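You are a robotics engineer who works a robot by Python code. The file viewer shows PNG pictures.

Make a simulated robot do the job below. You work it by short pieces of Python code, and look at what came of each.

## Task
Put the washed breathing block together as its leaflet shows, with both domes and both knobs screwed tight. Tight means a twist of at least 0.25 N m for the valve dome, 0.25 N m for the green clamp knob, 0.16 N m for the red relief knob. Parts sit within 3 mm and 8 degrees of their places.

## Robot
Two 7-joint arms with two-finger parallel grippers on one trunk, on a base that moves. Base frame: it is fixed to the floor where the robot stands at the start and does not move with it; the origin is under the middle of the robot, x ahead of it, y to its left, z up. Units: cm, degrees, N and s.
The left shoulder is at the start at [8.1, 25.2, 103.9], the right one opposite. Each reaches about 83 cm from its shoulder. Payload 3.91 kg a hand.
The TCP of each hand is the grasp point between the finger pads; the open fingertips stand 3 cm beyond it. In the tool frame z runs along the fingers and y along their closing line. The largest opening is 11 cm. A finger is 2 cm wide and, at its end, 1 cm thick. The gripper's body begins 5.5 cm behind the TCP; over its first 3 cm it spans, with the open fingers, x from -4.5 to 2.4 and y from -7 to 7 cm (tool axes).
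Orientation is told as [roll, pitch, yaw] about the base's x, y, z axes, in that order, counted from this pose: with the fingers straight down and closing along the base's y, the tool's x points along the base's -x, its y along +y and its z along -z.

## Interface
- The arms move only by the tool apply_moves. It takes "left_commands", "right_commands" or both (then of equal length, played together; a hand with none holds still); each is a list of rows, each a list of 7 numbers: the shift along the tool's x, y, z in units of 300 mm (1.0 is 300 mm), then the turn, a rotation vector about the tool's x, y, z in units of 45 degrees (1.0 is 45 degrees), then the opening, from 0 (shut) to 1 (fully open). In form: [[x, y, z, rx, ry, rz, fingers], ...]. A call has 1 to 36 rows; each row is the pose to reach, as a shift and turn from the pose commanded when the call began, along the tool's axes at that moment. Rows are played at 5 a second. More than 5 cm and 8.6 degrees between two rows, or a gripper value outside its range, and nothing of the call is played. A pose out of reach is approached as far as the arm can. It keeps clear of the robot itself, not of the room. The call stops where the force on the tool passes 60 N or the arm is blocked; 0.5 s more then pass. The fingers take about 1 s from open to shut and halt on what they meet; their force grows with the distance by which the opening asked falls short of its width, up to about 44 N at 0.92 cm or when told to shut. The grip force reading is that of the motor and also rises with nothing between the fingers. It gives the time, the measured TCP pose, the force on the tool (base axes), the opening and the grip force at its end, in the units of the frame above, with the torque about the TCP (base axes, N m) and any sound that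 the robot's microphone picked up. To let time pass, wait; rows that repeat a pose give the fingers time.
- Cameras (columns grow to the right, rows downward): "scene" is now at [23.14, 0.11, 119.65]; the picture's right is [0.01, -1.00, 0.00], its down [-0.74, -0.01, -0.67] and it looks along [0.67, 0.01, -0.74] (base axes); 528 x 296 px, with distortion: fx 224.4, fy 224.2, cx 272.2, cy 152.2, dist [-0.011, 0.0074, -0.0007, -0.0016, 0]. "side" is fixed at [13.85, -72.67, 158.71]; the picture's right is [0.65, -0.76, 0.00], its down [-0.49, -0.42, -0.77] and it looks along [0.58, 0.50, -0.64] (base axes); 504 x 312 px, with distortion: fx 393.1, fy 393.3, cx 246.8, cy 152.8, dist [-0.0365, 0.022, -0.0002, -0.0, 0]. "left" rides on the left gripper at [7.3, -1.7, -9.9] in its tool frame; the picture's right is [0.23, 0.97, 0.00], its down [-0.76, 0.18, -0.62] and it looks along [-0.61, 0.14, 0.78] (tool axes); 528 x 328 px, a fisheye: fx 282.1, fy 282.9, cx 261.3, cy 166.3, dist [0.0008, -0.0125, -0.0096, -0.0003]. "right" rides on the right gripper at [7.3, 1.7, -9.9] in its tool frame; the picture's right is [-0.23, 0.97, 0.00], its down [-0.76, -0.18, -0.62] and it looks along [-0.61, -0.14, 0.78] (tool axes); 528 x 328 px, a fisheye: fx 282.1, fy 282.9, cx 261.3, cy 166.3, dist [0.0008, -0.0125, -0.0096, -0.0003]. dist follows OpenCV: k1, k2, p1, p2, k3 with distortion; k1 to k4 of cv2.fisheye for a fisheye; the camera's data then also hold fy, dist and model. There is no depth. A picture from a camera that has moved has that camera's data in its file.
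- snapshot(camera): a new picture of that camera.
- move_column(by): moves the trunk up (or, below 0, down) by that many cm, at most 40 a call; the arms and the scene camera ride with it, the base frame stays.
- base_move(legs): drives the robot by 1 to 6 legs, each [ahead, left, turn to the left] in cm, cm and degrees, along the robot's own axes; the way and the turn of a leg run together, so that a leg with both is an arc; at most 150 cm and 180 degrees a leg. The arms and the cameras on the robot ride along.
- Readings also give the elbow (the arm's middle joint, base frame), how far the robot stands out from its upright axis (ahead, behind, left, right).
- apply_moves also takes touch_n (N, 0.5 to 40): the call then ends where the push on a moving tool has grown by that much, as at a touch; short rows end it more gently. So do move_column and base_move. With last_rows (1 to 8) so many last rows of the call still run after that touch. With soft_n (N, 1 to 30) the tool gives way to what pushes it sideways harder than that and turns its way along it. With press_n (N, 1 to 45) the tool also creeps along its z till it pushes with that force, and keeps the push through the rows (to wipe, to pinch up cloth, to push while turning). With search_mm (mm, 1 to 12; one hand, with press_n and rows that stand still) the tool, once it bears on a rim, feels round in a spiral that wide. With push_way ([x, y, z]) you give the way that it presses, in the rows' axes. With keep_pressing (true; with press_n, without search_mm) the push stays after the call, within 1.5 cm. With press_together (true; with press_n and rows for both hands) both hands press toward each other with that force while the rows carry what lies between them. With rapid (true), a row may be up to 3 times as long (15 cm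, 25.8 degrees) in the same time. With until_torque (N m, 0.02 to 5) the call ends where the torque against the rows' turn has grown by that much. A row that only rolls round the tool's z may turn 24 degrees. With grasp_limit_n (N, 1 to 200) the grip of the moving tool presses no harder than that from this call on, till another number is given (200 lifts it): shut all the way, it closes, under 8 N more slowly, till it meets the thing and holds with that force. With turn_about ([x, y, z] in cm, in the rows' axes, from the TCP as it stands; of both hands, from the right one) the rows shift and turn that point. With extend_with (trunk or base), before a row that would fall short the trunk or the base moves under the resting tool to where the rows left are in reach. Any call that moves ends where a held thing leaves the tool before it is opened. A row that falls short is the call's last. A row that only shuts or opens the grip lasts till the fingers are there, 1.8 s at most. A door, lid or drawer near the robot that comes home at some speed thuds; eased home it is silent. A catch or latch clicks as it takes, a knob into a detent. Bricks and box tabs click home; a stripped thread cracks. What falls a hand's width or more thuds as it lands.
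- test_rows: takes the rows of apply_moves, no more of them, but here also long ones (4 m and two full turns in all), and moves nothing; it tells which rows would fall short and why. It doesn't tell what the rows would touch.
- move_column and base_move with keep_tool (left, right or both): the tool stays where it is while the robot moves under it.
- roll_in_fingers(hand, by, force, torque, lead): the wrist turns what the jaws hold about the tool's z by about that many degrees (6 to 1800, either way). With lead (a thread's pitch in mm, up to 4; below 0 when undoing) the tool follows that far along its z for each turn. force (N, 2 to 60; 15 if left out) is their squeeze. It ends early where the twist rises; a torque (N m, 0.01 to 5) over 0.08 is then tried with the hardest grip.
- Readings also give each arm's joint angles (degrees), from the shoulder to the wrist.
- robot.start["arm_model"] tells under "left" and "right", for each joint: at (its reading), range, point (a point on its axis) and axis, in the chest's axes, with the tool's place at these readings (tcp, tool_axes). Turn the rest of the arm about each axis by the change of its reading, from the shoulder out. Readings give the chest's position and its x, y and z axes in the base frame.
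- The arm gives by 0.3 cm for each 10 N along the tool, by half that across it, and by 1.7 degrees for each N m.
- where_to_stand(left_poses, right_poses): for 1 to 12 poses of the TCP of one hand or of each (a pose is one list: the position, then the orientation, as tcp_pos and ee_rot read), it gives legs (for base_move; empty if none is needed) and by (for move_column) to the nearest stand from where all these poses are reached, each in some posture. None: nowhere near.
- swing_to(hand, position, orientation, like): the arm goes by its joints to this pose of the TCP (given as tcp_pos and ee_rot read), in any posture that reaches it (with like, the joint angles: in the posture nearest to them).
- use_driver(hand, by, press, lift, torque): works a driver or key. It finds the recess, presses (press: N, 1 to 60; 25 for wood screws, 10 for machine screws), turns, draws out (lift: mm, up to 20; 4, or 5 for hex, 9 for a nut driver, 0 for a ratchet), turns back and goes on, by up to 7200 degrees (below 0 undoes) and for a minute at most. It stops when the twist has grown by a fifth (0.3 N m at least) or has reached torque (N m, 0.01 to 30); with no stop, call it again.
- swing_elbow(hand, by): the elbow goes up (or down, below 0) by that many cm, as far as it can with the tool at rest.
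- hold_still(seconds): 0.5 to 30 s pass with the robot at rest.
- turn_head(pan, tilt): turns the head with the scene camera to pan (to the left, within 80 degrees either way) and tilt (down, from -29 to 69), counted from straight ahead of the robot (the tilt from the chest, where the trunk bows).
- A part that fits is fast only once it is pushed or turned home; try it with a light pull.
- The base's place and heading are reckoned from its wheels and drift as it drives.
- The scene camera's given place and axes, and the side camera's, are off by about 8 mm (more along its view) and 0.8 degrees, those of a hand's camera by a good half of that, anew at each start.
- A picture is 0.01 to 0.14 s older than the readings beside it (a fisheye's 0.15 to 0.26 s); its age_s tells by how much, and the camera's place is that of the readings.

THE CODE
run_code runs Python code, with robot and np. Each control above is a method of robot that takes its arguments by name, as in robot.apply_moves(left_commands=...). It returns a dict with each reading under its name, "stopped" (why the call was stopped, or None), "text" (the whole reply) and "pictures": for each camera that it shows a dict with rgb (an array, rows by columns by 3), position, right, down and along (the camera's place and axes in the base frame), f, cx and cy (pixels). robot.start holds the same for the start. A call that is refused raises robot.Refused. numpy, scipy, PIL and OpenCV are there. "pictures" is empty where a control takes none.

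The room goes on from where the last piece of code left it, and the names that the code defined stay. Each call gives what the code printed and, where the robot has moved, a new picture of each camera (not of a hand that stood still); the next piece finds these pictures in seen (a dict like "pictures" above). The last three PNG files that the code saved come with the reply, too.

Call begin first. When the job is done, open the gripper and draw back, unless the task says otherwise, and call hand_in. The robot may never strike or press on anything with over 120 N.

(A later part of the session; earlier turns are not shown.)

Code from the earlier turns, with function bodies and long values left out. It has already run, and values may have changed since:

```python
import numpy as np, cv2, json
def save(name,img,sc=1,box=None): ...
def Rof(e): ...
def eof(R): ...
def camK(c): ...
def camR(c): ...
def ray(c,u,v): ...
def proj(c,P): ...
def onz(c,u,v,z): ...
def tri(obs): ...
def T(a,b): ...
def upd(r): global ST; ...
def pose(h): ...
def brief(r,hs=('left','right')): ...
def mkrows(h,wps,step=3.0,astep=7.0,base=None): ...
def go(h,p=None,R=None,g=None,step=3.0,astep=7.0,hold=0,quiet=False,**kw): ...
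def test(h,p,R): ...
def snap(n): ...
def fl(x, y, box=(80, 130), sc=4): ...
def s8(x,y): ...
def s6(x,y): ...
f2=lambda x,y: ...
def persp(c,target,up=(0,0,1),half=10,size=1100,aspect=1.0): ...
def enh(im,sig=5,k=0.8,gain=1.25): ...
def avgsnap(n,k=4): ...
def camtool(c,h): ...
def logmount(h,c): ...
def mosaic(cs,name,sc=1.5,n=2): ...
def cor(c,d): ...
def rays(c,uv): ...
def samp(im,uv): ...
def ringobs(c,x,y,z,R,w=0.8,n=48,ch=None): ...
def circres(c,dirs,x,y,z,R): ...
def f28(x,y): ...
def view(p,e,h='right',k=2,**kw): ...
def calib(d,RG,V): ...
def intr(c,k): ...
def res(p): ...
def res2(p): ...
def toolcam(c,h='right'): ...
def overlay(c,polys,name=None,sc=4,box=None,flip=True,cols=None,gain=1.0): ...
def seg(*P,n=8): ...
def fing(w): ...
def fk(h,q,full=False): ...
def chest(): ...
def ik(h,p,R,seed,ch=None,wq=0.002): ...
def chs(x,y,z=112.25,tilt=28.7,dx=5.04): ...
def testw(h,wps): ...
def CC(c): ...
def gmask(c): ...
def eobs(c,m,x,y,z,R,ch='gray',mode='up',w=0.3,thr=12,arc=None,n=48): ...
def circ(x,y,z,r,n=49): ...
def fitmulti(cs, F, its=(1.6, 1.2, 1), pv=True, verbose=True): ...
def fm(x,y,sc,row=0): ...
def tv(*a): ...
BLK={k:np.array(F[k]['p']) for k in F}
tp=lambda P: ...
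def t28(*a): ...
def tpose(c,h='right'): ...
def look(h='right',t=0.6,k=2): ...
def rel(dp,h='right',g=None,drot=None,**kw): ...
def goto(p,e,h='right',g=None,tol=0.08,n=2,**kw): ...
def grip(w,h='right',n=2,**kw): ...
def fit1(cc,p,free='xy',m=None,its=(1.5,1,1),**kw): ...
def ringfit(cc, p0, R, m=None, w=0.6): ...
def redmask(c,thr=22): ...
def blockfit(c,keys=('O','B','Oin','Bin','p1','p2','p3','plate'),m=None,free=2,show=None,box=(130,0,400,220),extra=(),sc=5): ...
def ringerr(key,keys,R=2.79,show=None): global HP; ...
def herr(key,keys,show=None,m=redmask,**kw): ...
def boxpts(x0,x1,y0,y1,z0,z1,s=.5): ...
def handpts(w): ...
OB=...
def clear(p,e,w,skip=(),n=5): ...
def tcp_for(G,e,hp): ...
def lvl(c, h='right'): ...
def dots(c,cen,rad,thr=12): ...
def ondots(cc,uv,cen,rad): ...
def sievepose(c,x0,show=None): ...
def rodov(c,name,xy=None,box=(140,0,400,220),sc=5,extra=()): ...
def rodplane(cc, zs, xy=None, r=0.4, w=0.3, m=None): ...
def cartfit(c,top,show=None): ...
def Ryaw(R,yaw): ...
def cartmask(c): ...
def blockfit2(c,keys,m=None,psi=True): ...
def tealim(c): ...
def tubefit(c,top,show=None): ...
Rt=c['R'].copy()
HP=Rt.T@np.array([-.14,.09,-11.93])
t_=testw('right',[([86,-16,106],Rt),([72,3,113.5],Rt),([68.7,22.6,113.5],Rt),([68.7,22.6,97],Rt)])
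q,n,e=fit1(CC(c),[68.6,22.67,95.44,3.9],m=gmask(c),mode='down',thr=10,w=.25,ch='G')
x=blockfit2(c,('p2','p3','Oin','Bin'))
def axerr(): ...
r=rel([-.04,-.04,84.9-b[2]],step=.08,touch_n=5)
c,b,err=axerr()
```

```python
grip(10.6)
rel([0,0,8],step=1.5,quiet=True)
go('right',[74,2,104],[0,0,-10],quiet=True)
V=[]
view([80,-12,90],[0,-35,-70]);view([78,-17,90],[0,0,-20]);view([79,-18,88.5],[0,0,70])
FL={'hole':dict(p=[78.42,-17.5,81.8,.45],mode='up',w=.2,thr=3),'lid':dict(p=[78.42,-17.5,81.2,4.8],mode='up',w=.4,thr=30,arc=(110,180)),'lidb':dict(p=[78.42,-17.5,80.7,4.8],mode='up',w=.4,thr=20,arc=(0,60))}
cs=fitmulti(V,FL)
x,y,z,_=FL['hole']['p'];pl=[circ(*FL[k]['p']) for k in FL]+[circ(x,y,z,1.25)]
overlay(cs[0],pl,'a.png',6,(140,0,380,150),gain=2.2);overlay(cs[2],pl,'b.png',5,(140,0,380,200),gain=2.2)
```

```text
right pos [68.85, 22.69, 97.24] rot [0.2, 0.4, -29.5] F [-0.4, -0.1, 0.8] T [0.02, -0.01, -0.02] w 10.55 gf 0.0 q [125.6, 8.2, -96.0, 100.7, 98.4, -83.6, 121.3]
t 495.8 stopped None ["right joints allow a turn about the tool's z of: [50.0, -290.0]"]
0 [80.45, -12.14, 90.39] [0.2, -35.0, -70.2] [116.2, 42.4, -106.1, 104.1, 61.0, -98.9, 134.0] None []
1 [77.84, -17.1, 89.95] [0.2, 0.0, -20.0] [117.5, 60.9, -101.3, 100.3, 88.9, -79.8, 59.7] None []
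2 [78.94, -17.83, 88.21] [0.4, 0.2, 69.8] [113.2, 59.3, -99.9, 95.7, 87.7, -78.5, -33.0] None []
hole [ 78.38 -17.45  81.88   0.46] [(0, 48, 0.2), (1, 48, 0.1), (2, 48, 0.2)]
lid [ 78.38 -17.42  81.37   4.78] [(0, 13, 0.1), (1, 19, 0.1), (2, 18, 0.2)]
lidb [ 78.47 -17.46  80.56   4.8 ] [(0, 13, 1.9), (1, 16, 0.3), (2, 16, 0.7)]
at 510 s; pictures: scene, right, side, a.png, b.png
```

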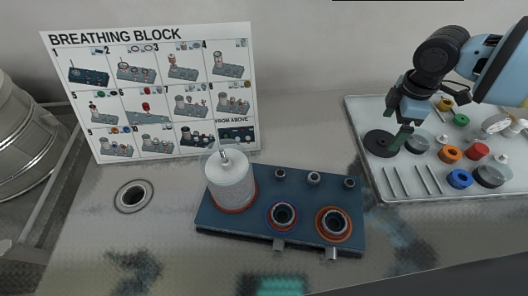

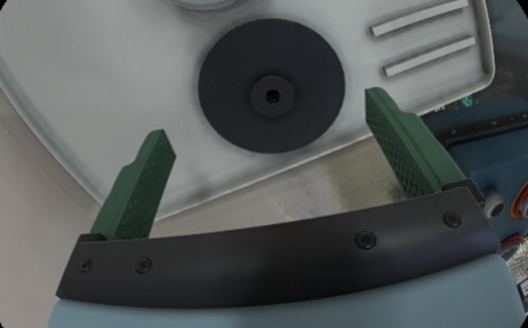

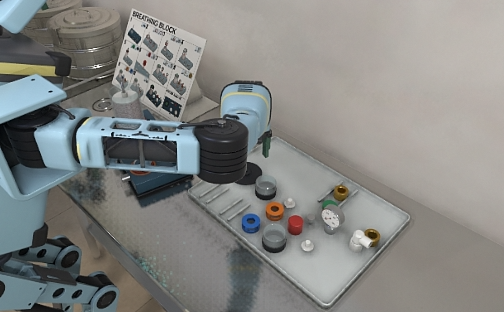

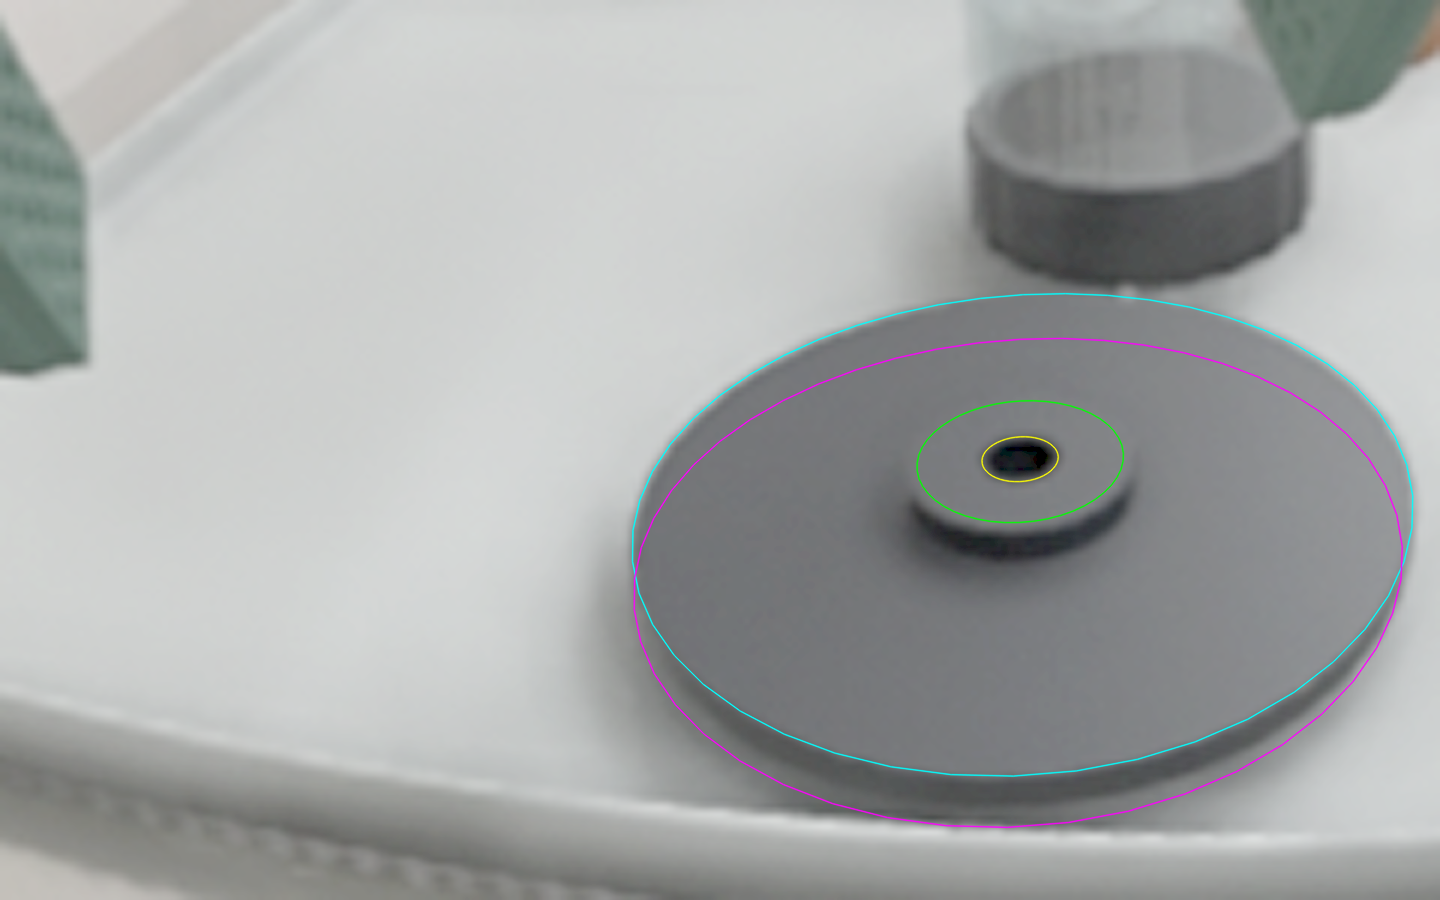

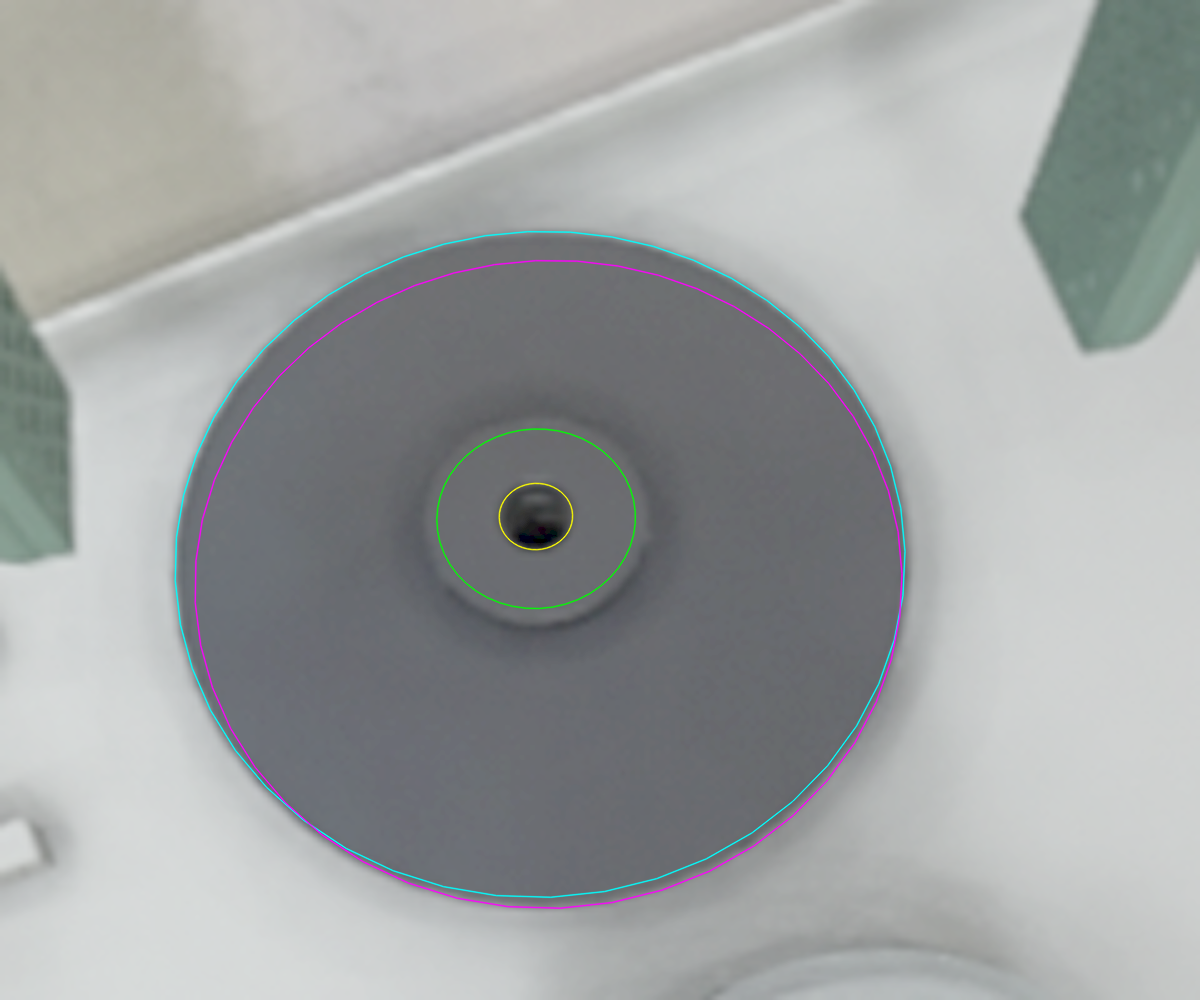

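```python
E1=[0,0,85];L=np.array([78.38,-17.44])
goto([*L,85.5],E1,n=0,g=10.7/11)
c=goto([*L,83.7],E1,step=.4,touch_n=3)
def lidfit(c,top,show=None):
    cc=lvl(c);m=gmask(c)
    q,n,e=fit1(cc,[top[0],top[1],top[2]+.51,.46],m=m,mode='up',w=.2,thr=3)
    q2,n2,e2=fit1(cc,[*top,4.78],m=m,mode='up',w=.3,thr=20,arc=(115,180))
    print('hole',q,n,e,'rim',q2,n2,e2)
    if show: overlay(cc,[circ(*q),circ(*q2)],show,5,(120,0,410,230),gain=2)
    return q[:3]-[0,0,.51]
t=lidfit(c,[0,0,81.37-c['tcp'][2]]);print(t+c['tcp'])
assert np.hypot(*t[:2])<.3
r=grip(0,grasp_limit_n=12)
r=rel([0,0,2],step=.5)
c=look(k=4);print(c['F'],eof(c['R']));t=lidfit(c,t,'a.png')
```

```text
at [ 78.59 -17.27  85.54] [-0.11  0.17 85.11] F [-0.4 -0.1 -0.5] w 10.55 q [111.4, 58.5, -102.1, 95.8, 85.9, -74.7, -46.9]
at [ 78.41 -17.56  83.61] [-0.12  0.24 85.12] F [-0.1  0.4  0.4] w 10.55 q [109.3, 58.3, -102.4, 94.9, 84.7, -72.7, -47.1]
hole [ 0.    0.03 -1.73  0.46] 48 0.25 rim [ 0.01  0.03 -2.24  4.78] 17 0.1
[ 78.42 -17.53  81.37]
right pos [78.44, -17.5, 83.65] rot [0.5, 0.1, 85.1] F [0.0, -0.7, 0.5] T [-0.04, -0.02, 0.01] w 9.54 gf 8.7 q [109.2, 58.0, -102.3, 94.4, 85.3, -73.0, -47.5]
t 518.0 stopped None ["right joints allow a turn about the tool's z of: [220.0, -120.0]"]
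right pos [78.4, -17.57, 85.55] rot [0.5, 0.1, 85.1] F [-0.4, 0.5, -1.1] T [-0.01, -0.01, 0.01] w 9.55 gf 8.7 q [110.7, 58.8, -101.2, 95.7, 86.0, -75.3, -47.3]
t 519.1 stopped None ["right joints allow a turn about the tool's z of: [220.0, -120.0]"]
[ 0.4 -0.4 -1.4] [ 0.46  0.13 85.05]
hole [-0.04  0.04 -1.73  0.46] 48 0.29 rim [-0.03  0.04 -2.24  4.78] 17 0.29
at 520 s; pictures: scene, right, side, a.png
```

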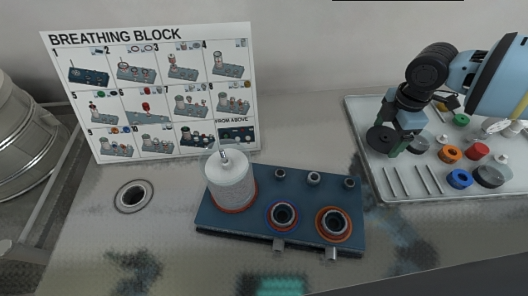

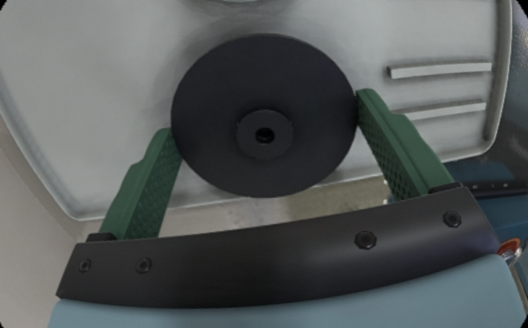

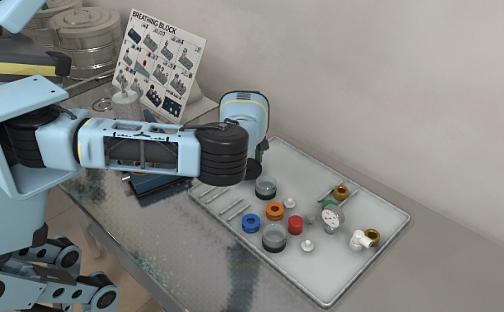

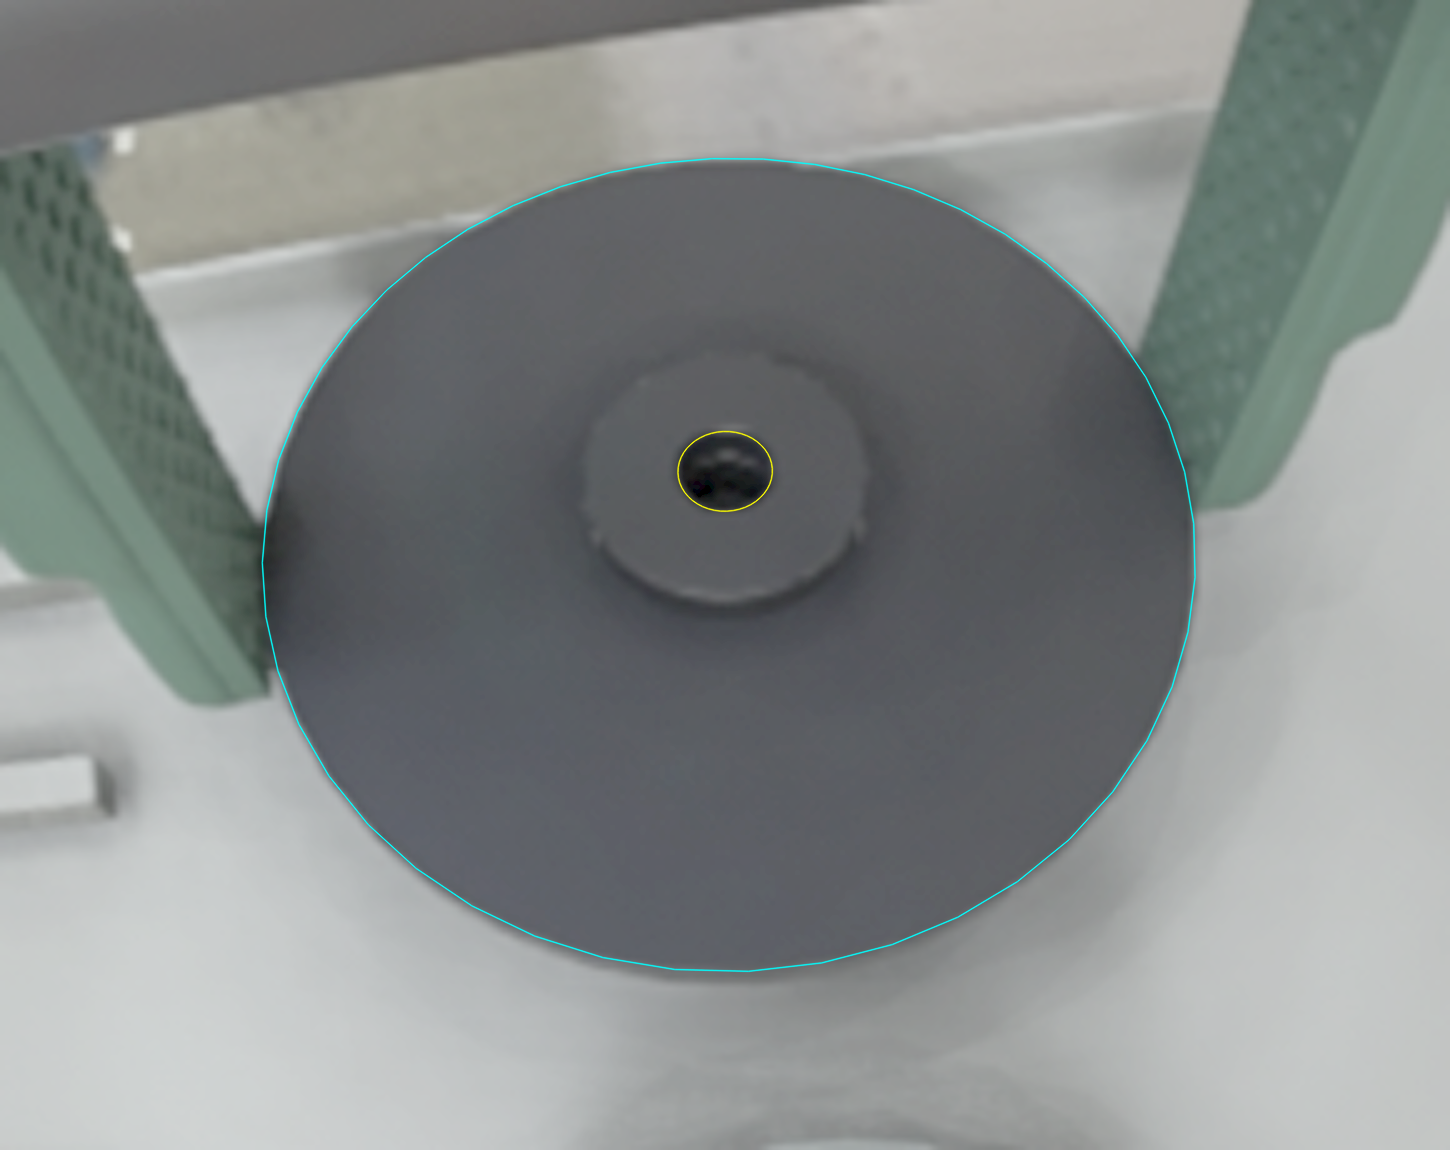

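```python
R_=c['R'].copy();HP=R_.T@np.array([-.035,.04,-3.1]);Rt=Ryaw(R_,-30)
rel([0,0,8],step=1.5,quiet=True)
go('right',[74,-5,104],Ryaw(R_,30),step=2,quiet=True);go('right',[70,8,105.5],Rt,step=2,quiet=True)
c=goto(np.r_[68.63,22.7,102]-Rt@HP,Rt,step=2,n=0)
def discmask(c,r,z):
    m=np.zeros((328,528),np.uint8);tc=toolcam(c);P=np.vstack([circ(0,0,zz,r) for zz in z]);cv2.fillConvexPoly(m,cv2.convexHull(proj(tc,P).astype(np.int32)),1);return m
def axerr(r=5,z=(2.2,2.9)):
    c=look(k=3);b=c['tcp']+c['R']@HP;x=blockfit2(c,('p1','p2','p3','Oin','Bin'),discmask(c,r,z));err=BLK['plate'][:2]+x[:2]-b[:2];print('b',b,'err',err,'F',c['F'],c['T'],eof(c['R']));return c,b,err
c,b,err=axerr()
rel([*(err*.7),100.9-b[2]],step=.3,quiet=True)
for i in range(3):
    c,b,err=axerr()
    if np.hypot(*err)<.09: break
    rel([*(err*.6),0],hold=1,quiet=True)
r=rel([0,0,98.8-b[2]],step=.08,touch_n=2.5)
c,b,err=axerr();t=lidfit(c,[0,0,-2.24],'a.png')
```

```text
at [ 68.6   22.44 105.08] [  0.6   -0.03 -30.03] F [-1.2  0.  -1.8] w 9.55 q [136.8, 8.6, -95.4, 99.2, 109.6, -84.3, 118.9]
block [-0.035, 0.042, 0.142] [('p3', 48), ('Oin', 48), ('Bin', 48)] 0.36
b [ 68.66  22.45 101.99] err [-0.08  0.18] F [-0.1  0.1 -1. ] [-0.01 -0.01  0.03] [  0.6   -0.04 -30.04]
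block [-0.015, 0.074, 0.268] [('p3', 48), ('Oin', 48), ('Bin', 48)] 0.36
b [ 68.63  22.67 100.9 ] err [-0.03 -0.01] F [-0.3 -0.7 -0.8] [0.01 0.   0.  ] [  0.55  -0.02 -29.95]
right pos [68.5, 22.66, 101.85] rot [0.6, 0.0, -29.9] F [0.1, 0.1, -1.0] T [0.01, 0.05, 0.01] w 9.55 gf 9.3 q [135.0, 8.1, -98.1, 100.5, 107.1, -81.2, 119.9]
t 536.5 stopped None ["right joints allow a turn about the tool's z of: [60.0, -290.0]"]
block [-0.022, 0.085, 0.185] [('p3', 48), ('Oin', 48), ('Bin', 48)] 0.39
b [68.63 22.63 98.79] err [-0.04  0.04] F [ 0.3  0.3 -0.8] [ 0.03 -0.01 -0.02] [  0.58   0.03 -29.98]
hole [ 0.11 -0.07 -1.73  0.46] 24 0.81 rim [ 0.08  0.03 -2.24  4.78] 16 0.79
at 537 s; pictures: scene, right, side, a.png
```

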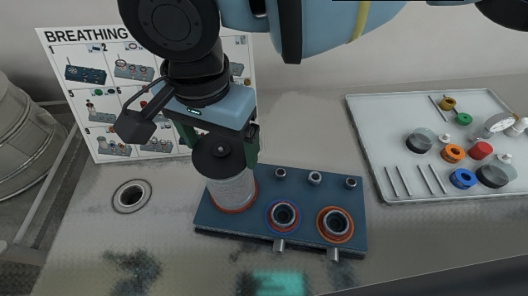

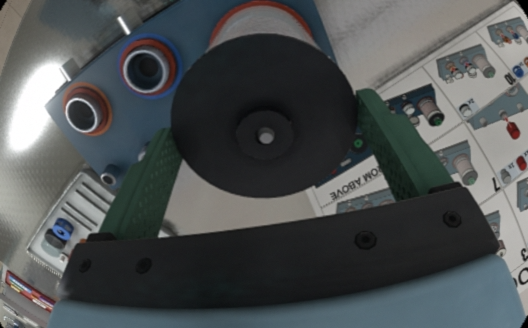

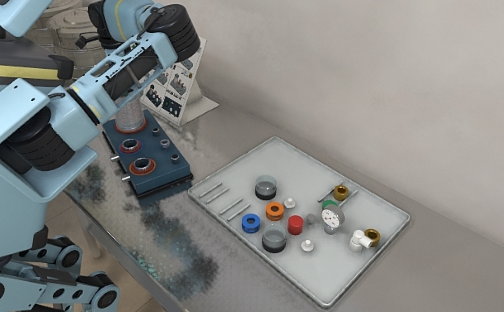

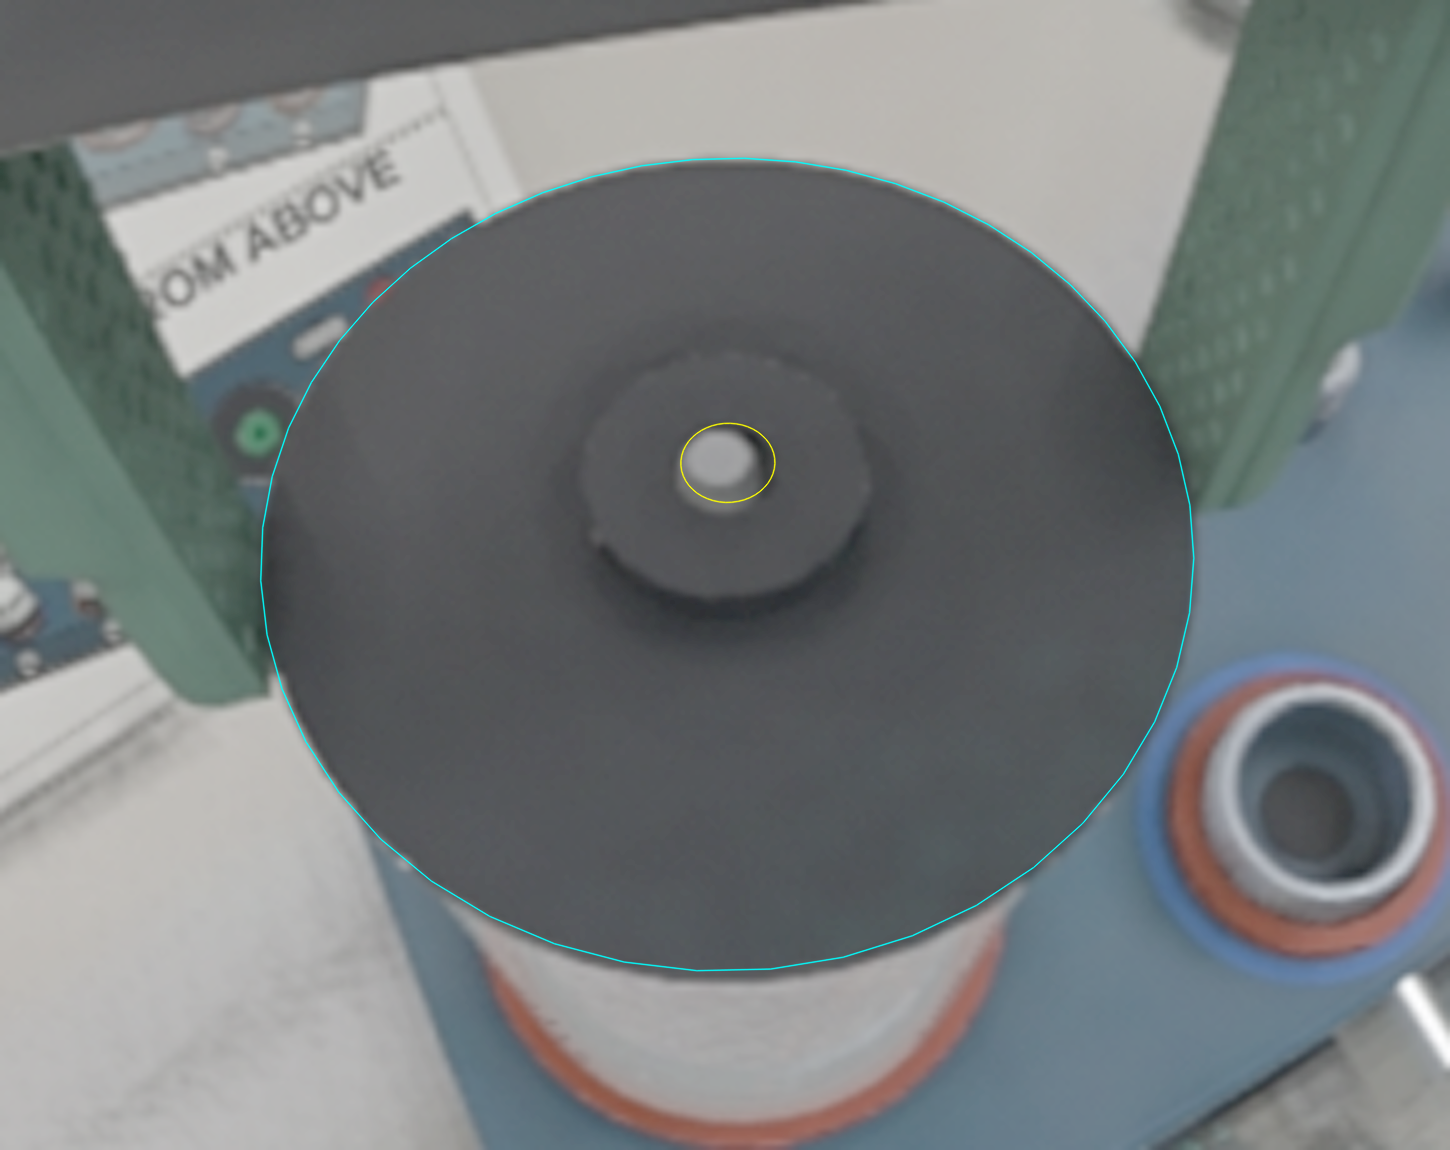

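```python
r=rel([0,0.02,96.6-b[2]],step=.08,touch_n=5)
c,b,err=axerr();t=lidfit(c,[0,0,-2.24],'a.png')
```

```text
right pos [68.74, 22.8, 100.37] rot [0.5, 0.0, -29.9] F [-0.4, 0.7, 0.3] T [-0.05, 0.03, -0.02] w 9.55 gf 8.3 q [133.5, 7.9, -99.1, 100.9, 105.4, -80.1, 120.5]
t 542.0 stopped stopped in row 22 (right hand): the force on the tool changed by as much as was asked; the commanded pose now lies on the row's line, as far along as the tool got ["right joints allow a turn about the tool's z of: [60.0, -290.0]", "stopped in row 22 (right hand): the force on the tool changed by as much as was asked; the commanded pose now lies on the row's line, as far along as the tool got"]
block [-0.002, 0.168, 0.272] [('p3', 48), ('Oin', 48), ('Bin', 48)] 0.42
b [68.63 22.74 97.19] err [-0.02  0.02] F [0.4 0.  0.6] [-0.06 -0.02 -0.01] [  0.52   0.09 -29.92]
hole [ 0.08 -0.13 -1.73  0.46] 20 1.09 rim [ 0.04  0.02 -2.24  4.78] 14 0.09
at 543 s; pictures: scene, right, side, a.png
```

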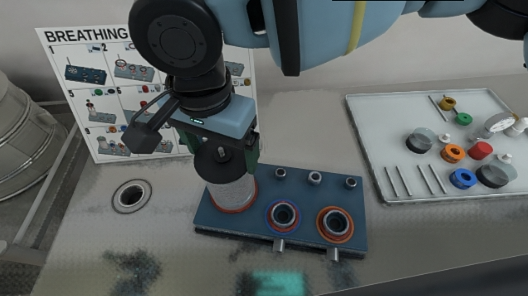

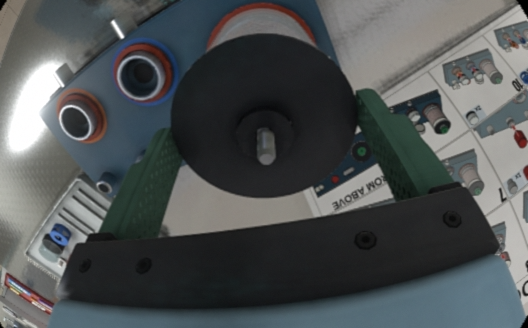

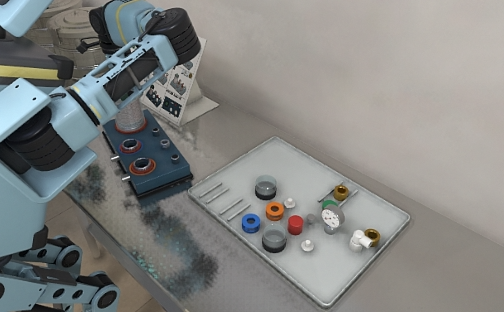

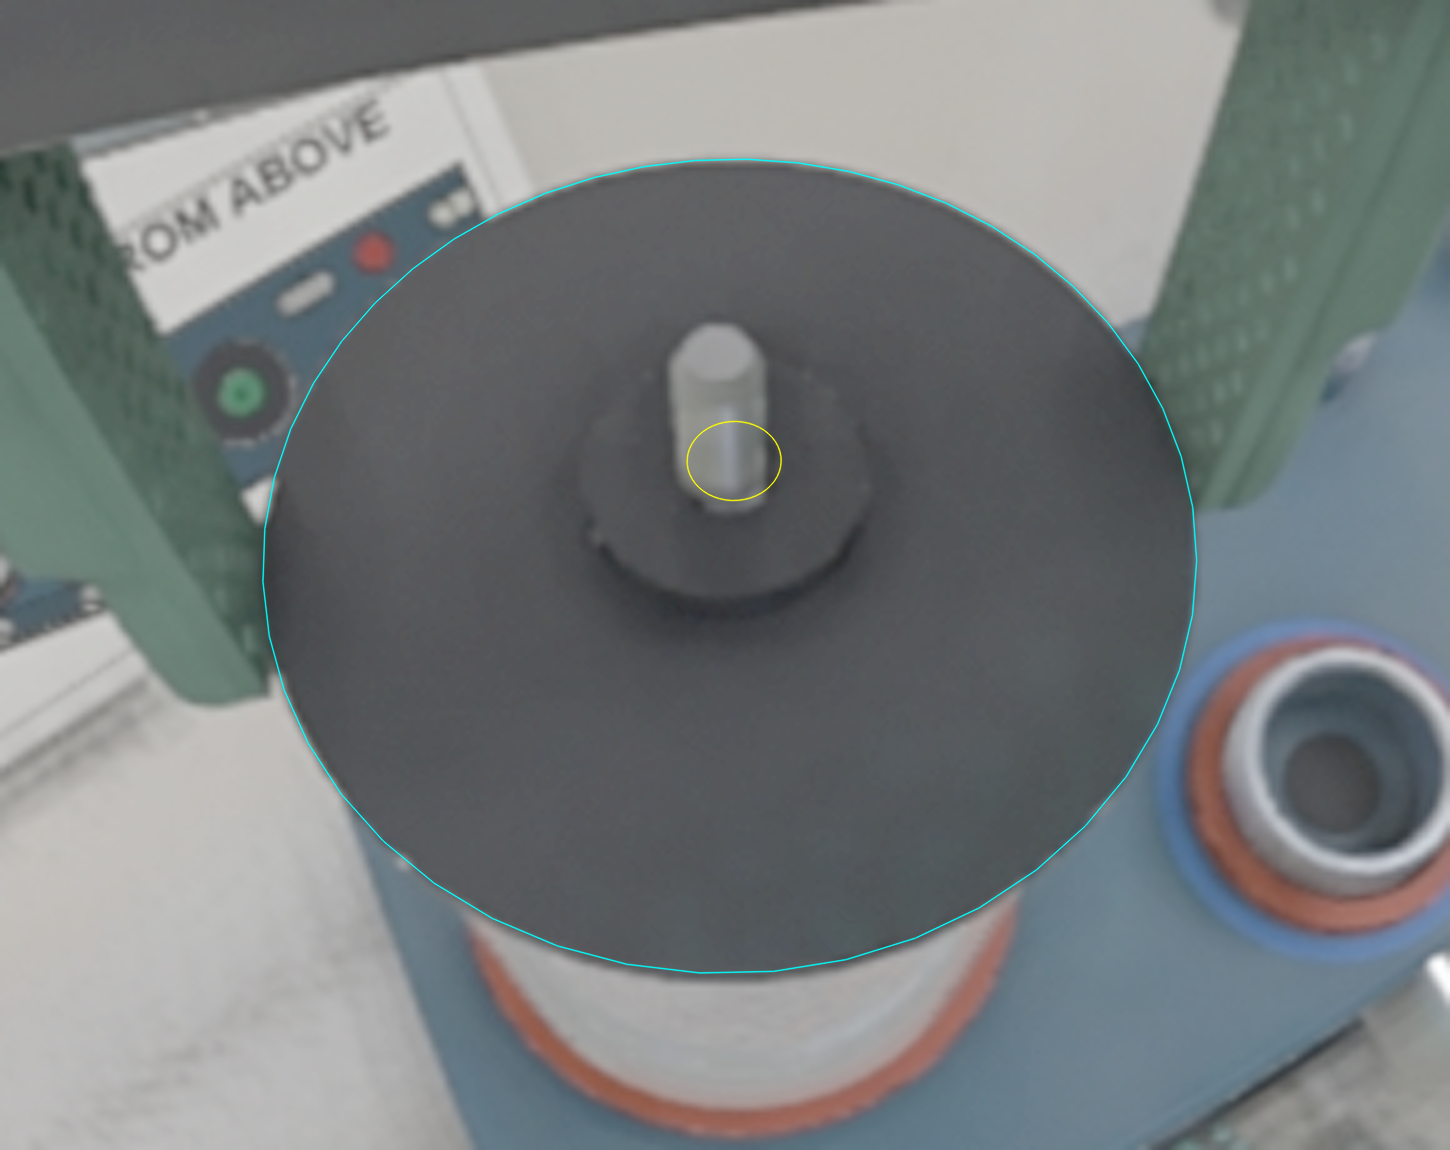

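```python
grip(10.9)
rel([0,0,6],step=1.5,quiet=True)
c=look(k=3);q2,n2,e2=fit1(CC(c),[68.62,22.72,97.95,4.78],'xyz',m=gmask(c),mode='up',w=.3,thr=12,arc=(40,180));print(q2,n2,e2)
go('right',[68,8,106],[0,0,30],quiet=True)
e=[0,-50,75];p=np.array([67,12.5,95]);print(test('right',p,e),clear(p,e,11))
c=goto(p,e,n=0);c=look(k=4)
overlay(CC(c),[circ(68.62,22.72,z,r) for z,r in((97.9,4.78),(85.37,4.5))],'a.png',5,(130,0,400,230),gain=1.3)
```

```text
right pos [68.73, 22.8, 100.37] rot [0.5, 0.0, -29.9] F [1.5, -0.1, 0.0] T [-0.01, 0.0, 0.0] w 10.86 gf 0.0 q [133.5, 7.9, -99.1, 100.9, 105.4, -80.1, 120.6]
t 543.3 stopped None ["right joints allow a turn about the tool's z of: [60.0, -290.0]"]
[68.56 22.76 98.22  4.78] 37 1.03
every row is in reach [(5.59, 'f-', 'p1'), (6.26, 'f+', 'B'), (7.14, 'cam', 'p3'), (8.07, 'cam', 'O'), (8.07, 'f+', 'rod')]
at [67.08 12.32 95.22] [ -0.07 -49.77  75.21] F [0.4 1.3 0.1] w 10.86 q [103.8, 53.8, -90.8, 133.8, 70.5, -37.9, 8.7]
at 551 s; pictures: scene, right, side, a.png
```

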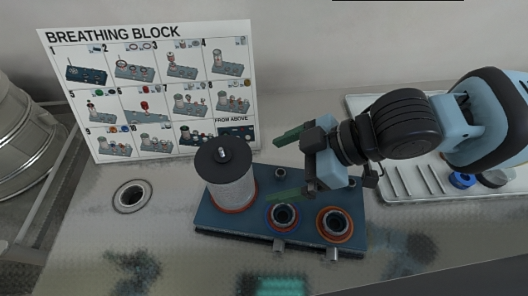

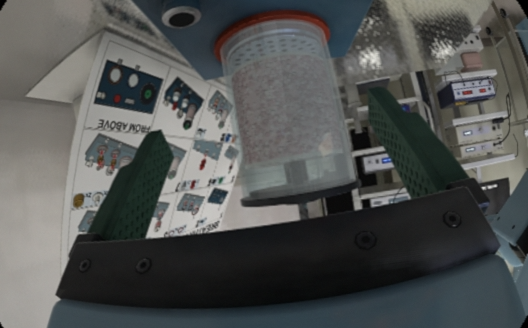

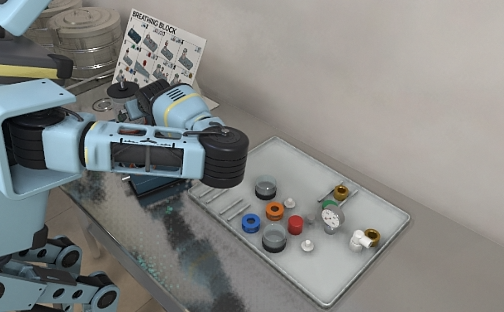

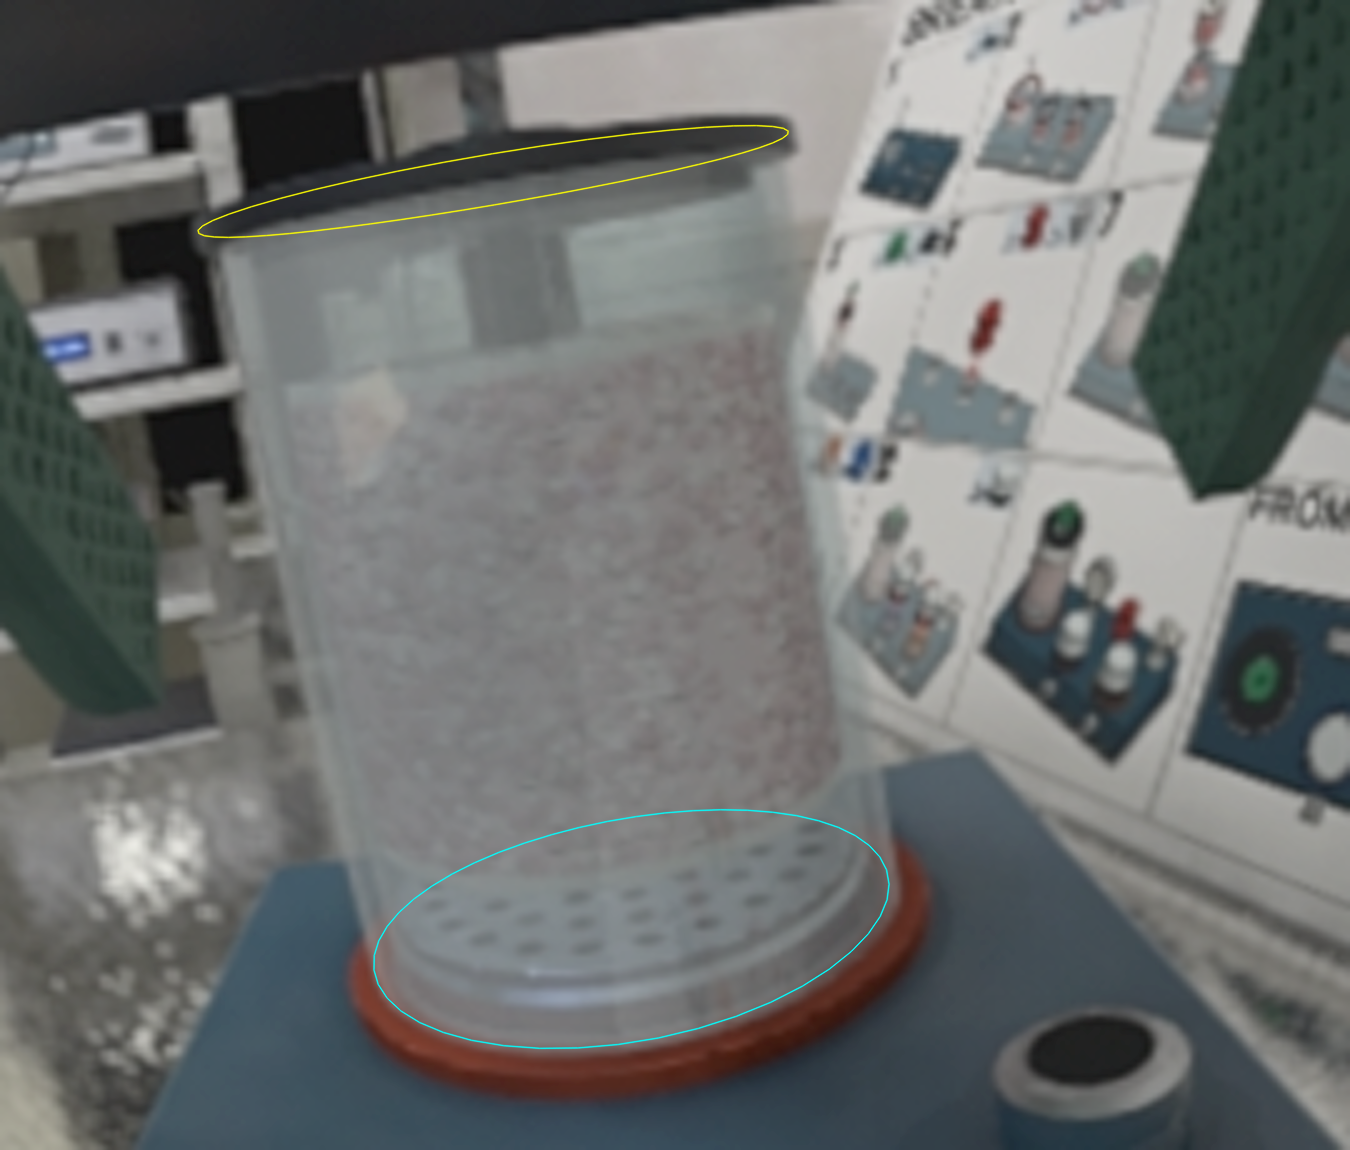

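```python
c=goto([67,12,98.5],[0,-55,75],n=0);c=look(k=8)
overlay(CC(c),[],'a.png',9,(215,105,385,190),gain=1.6)
go('right',[68,0,103],[0,-10,50],quiet=True)
for yaw in range(-90,91,15):
    p=np.array([82.05,-43.4,84.2]);e=[0,0,yaw];print(yaw,clear(p,e,5,skip=('green','lid','lidhub','tube','cart','carthub','sieve','sievehub'),n=2),test('right',p,e)[:60])
```

```text
at [66.96 12.31 98.45] [ -0.17 -54.88  75.25] F [-1.   0.  -0.9] w 10.86 q [104.5, 56.4, -87.9, 135.5, 74.0, -34.6, 7.2]
-90 [(0.28, 'carr', 'gauge'), (0.45, 'f-', 'gauge')] every row is in reach
-75 [(-0.23, 'f-', 'gauge'), (0.2, 'carr', 'gauge')] every row is in reach
-60 [(-0.22, 'f-', 'gauge'), (0.2, 'carr', 'gauge')] every row is in reach
-45 [(-0.24, 'f-', 'gauge'), (0.2, 'carr', 'gauge')] every row is in reach
-30 [(-0.2, 'f-', 'gauge'), (0.2, 'carr', 'gauge')] every row is in reach
-15 [(0.33, 'carr', 'gauge'), (0.52, 'f-', 'gauge')] every row is in reach
0 [(1.38, 'carr', 'gauge'), (1.42, 'palm', 'gauge')] every row is in reach
15 [(1.8, 'palm', 'gauge'), (2.23, 'carr', 'gauge')] every row is in reach
30 [(2.11, 'palm', 'gauge'), (2.87, 'f-', 'brass1')] every row is in reach
45 [(1.99, 'f-', 'brass1'), (2.09, 'palm', 'gauge')] every row is in reach
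60 [(1.27, 'f-', 'brass1'), (1.77, 'palm', 'gauge')] every row is in reach
75 [(0.96, 'f-', 'brass1'), (1.29, 'carr', 'gauge')] every row is in reach
90 [(0.28, 'carr', 'gauge'), (0.45, 'f+', 'gauge')] every row is in reach
at 555 s; pictures: scene, right, side, a.png
```

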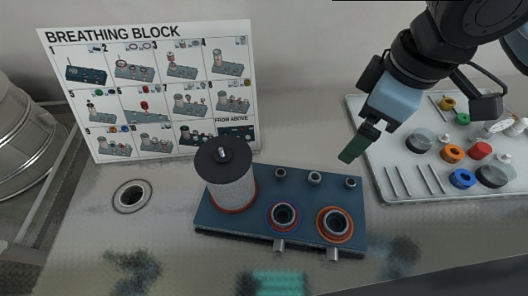

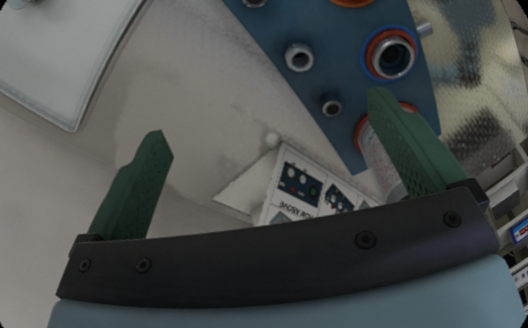

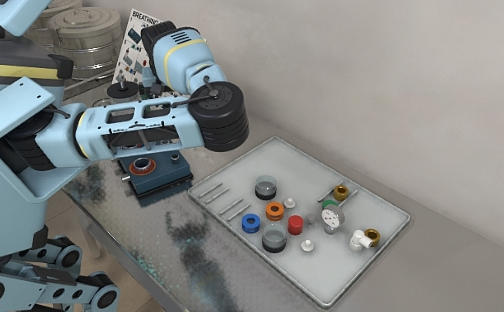

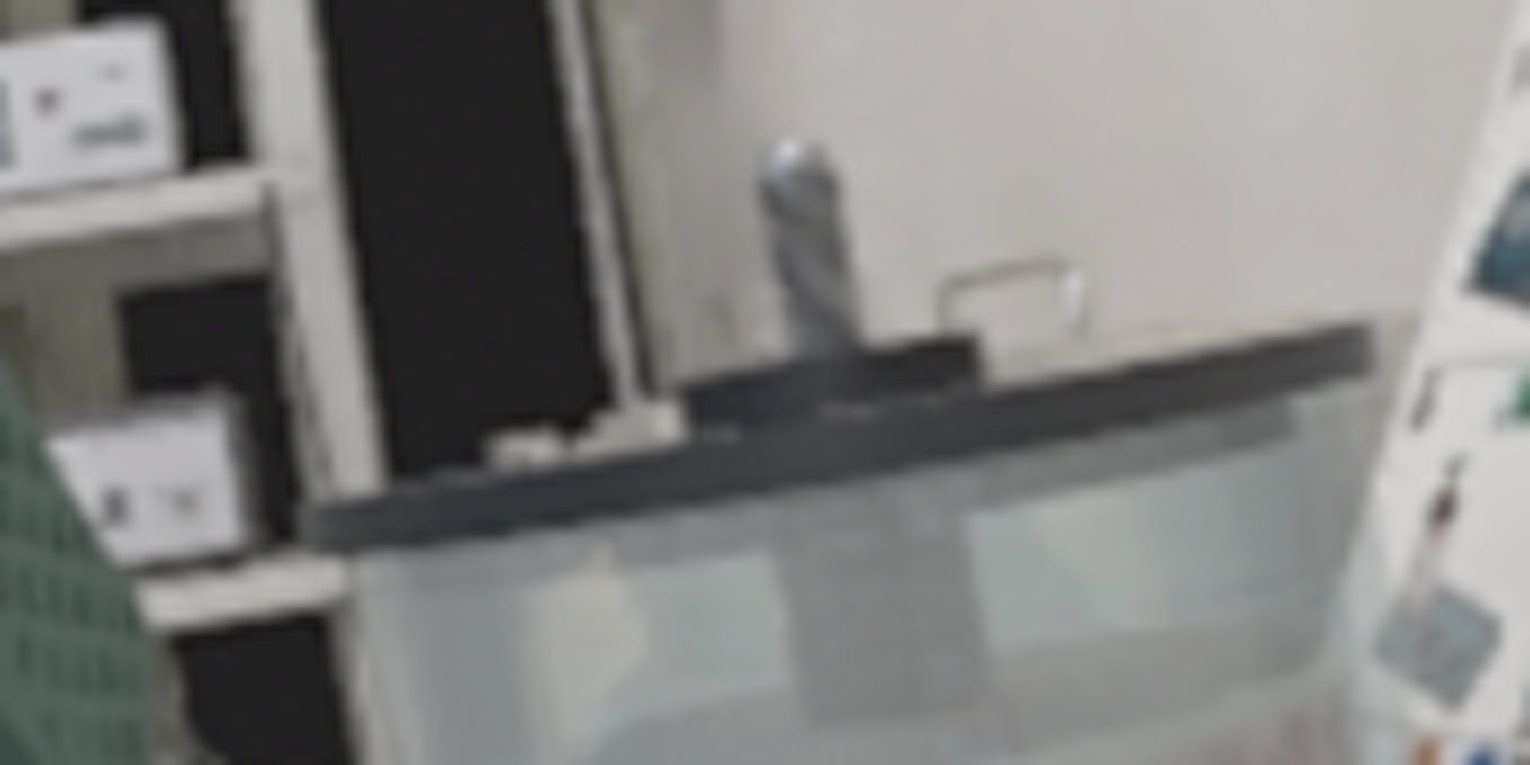

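```python
for k in ('lid','lidhub','tube','cart','carthub','sieve','sievehub'): OB.pop(k)
OB['can']=(68.62,22.6,4.85,98.6)
E1=[0,0,30]
go('right',[78,-30,98],E1,g=5/11,quiet=True)
c=goto([82.05,-43.4,93],E1,n=0)
c=goto([82.05,-43.4,87],E1,step=1)
def greenfit(cc,top,show=None,m=None):
    q,n,e=fit1(cc,[*top,.41],ch='G',mode='up',thr=10,w=.2)
    q2,n2,e2=fit1(cc,[*top,1.9],ch='grn',mode='down',thr=15,w=.3,arc=(115,180),m=m)
    print('hole',q,n,e,'rim',q2,n2,e2)
    if show: overlay(cc,[circ(*q),circ(*q2)],show,8,(190,40,340,180),gain=1.3)
    return q[:3]
g_=greenfit(CC(c),[82.05,-43.4,82.66],'a.png')
```

```text
at [ 82.17 -43.23  93.03] [-0.02  0.14 30.19] F [-1.1  0.3 -0.1] w 5.14 q [112.0, 60.5, -87.1, 48.2, 88.9, -88.1, -42.4]
at [ 81.93 -43.42  87.12] [ 0.4  -0.1  29.72] F [-0.6 -0.7  0.5] w 5.15 q [107.6, 58.8, -92.2, 44.9, 94.0, -80.3, -43.9]
hole [ 82.04 -43.41  82.66   0.41] 48 0.38 rim [ 82.1  -43.38  82.66   1.9 ] 18 0.41
at 566 s; pictures: scene, right, side, a.png
```

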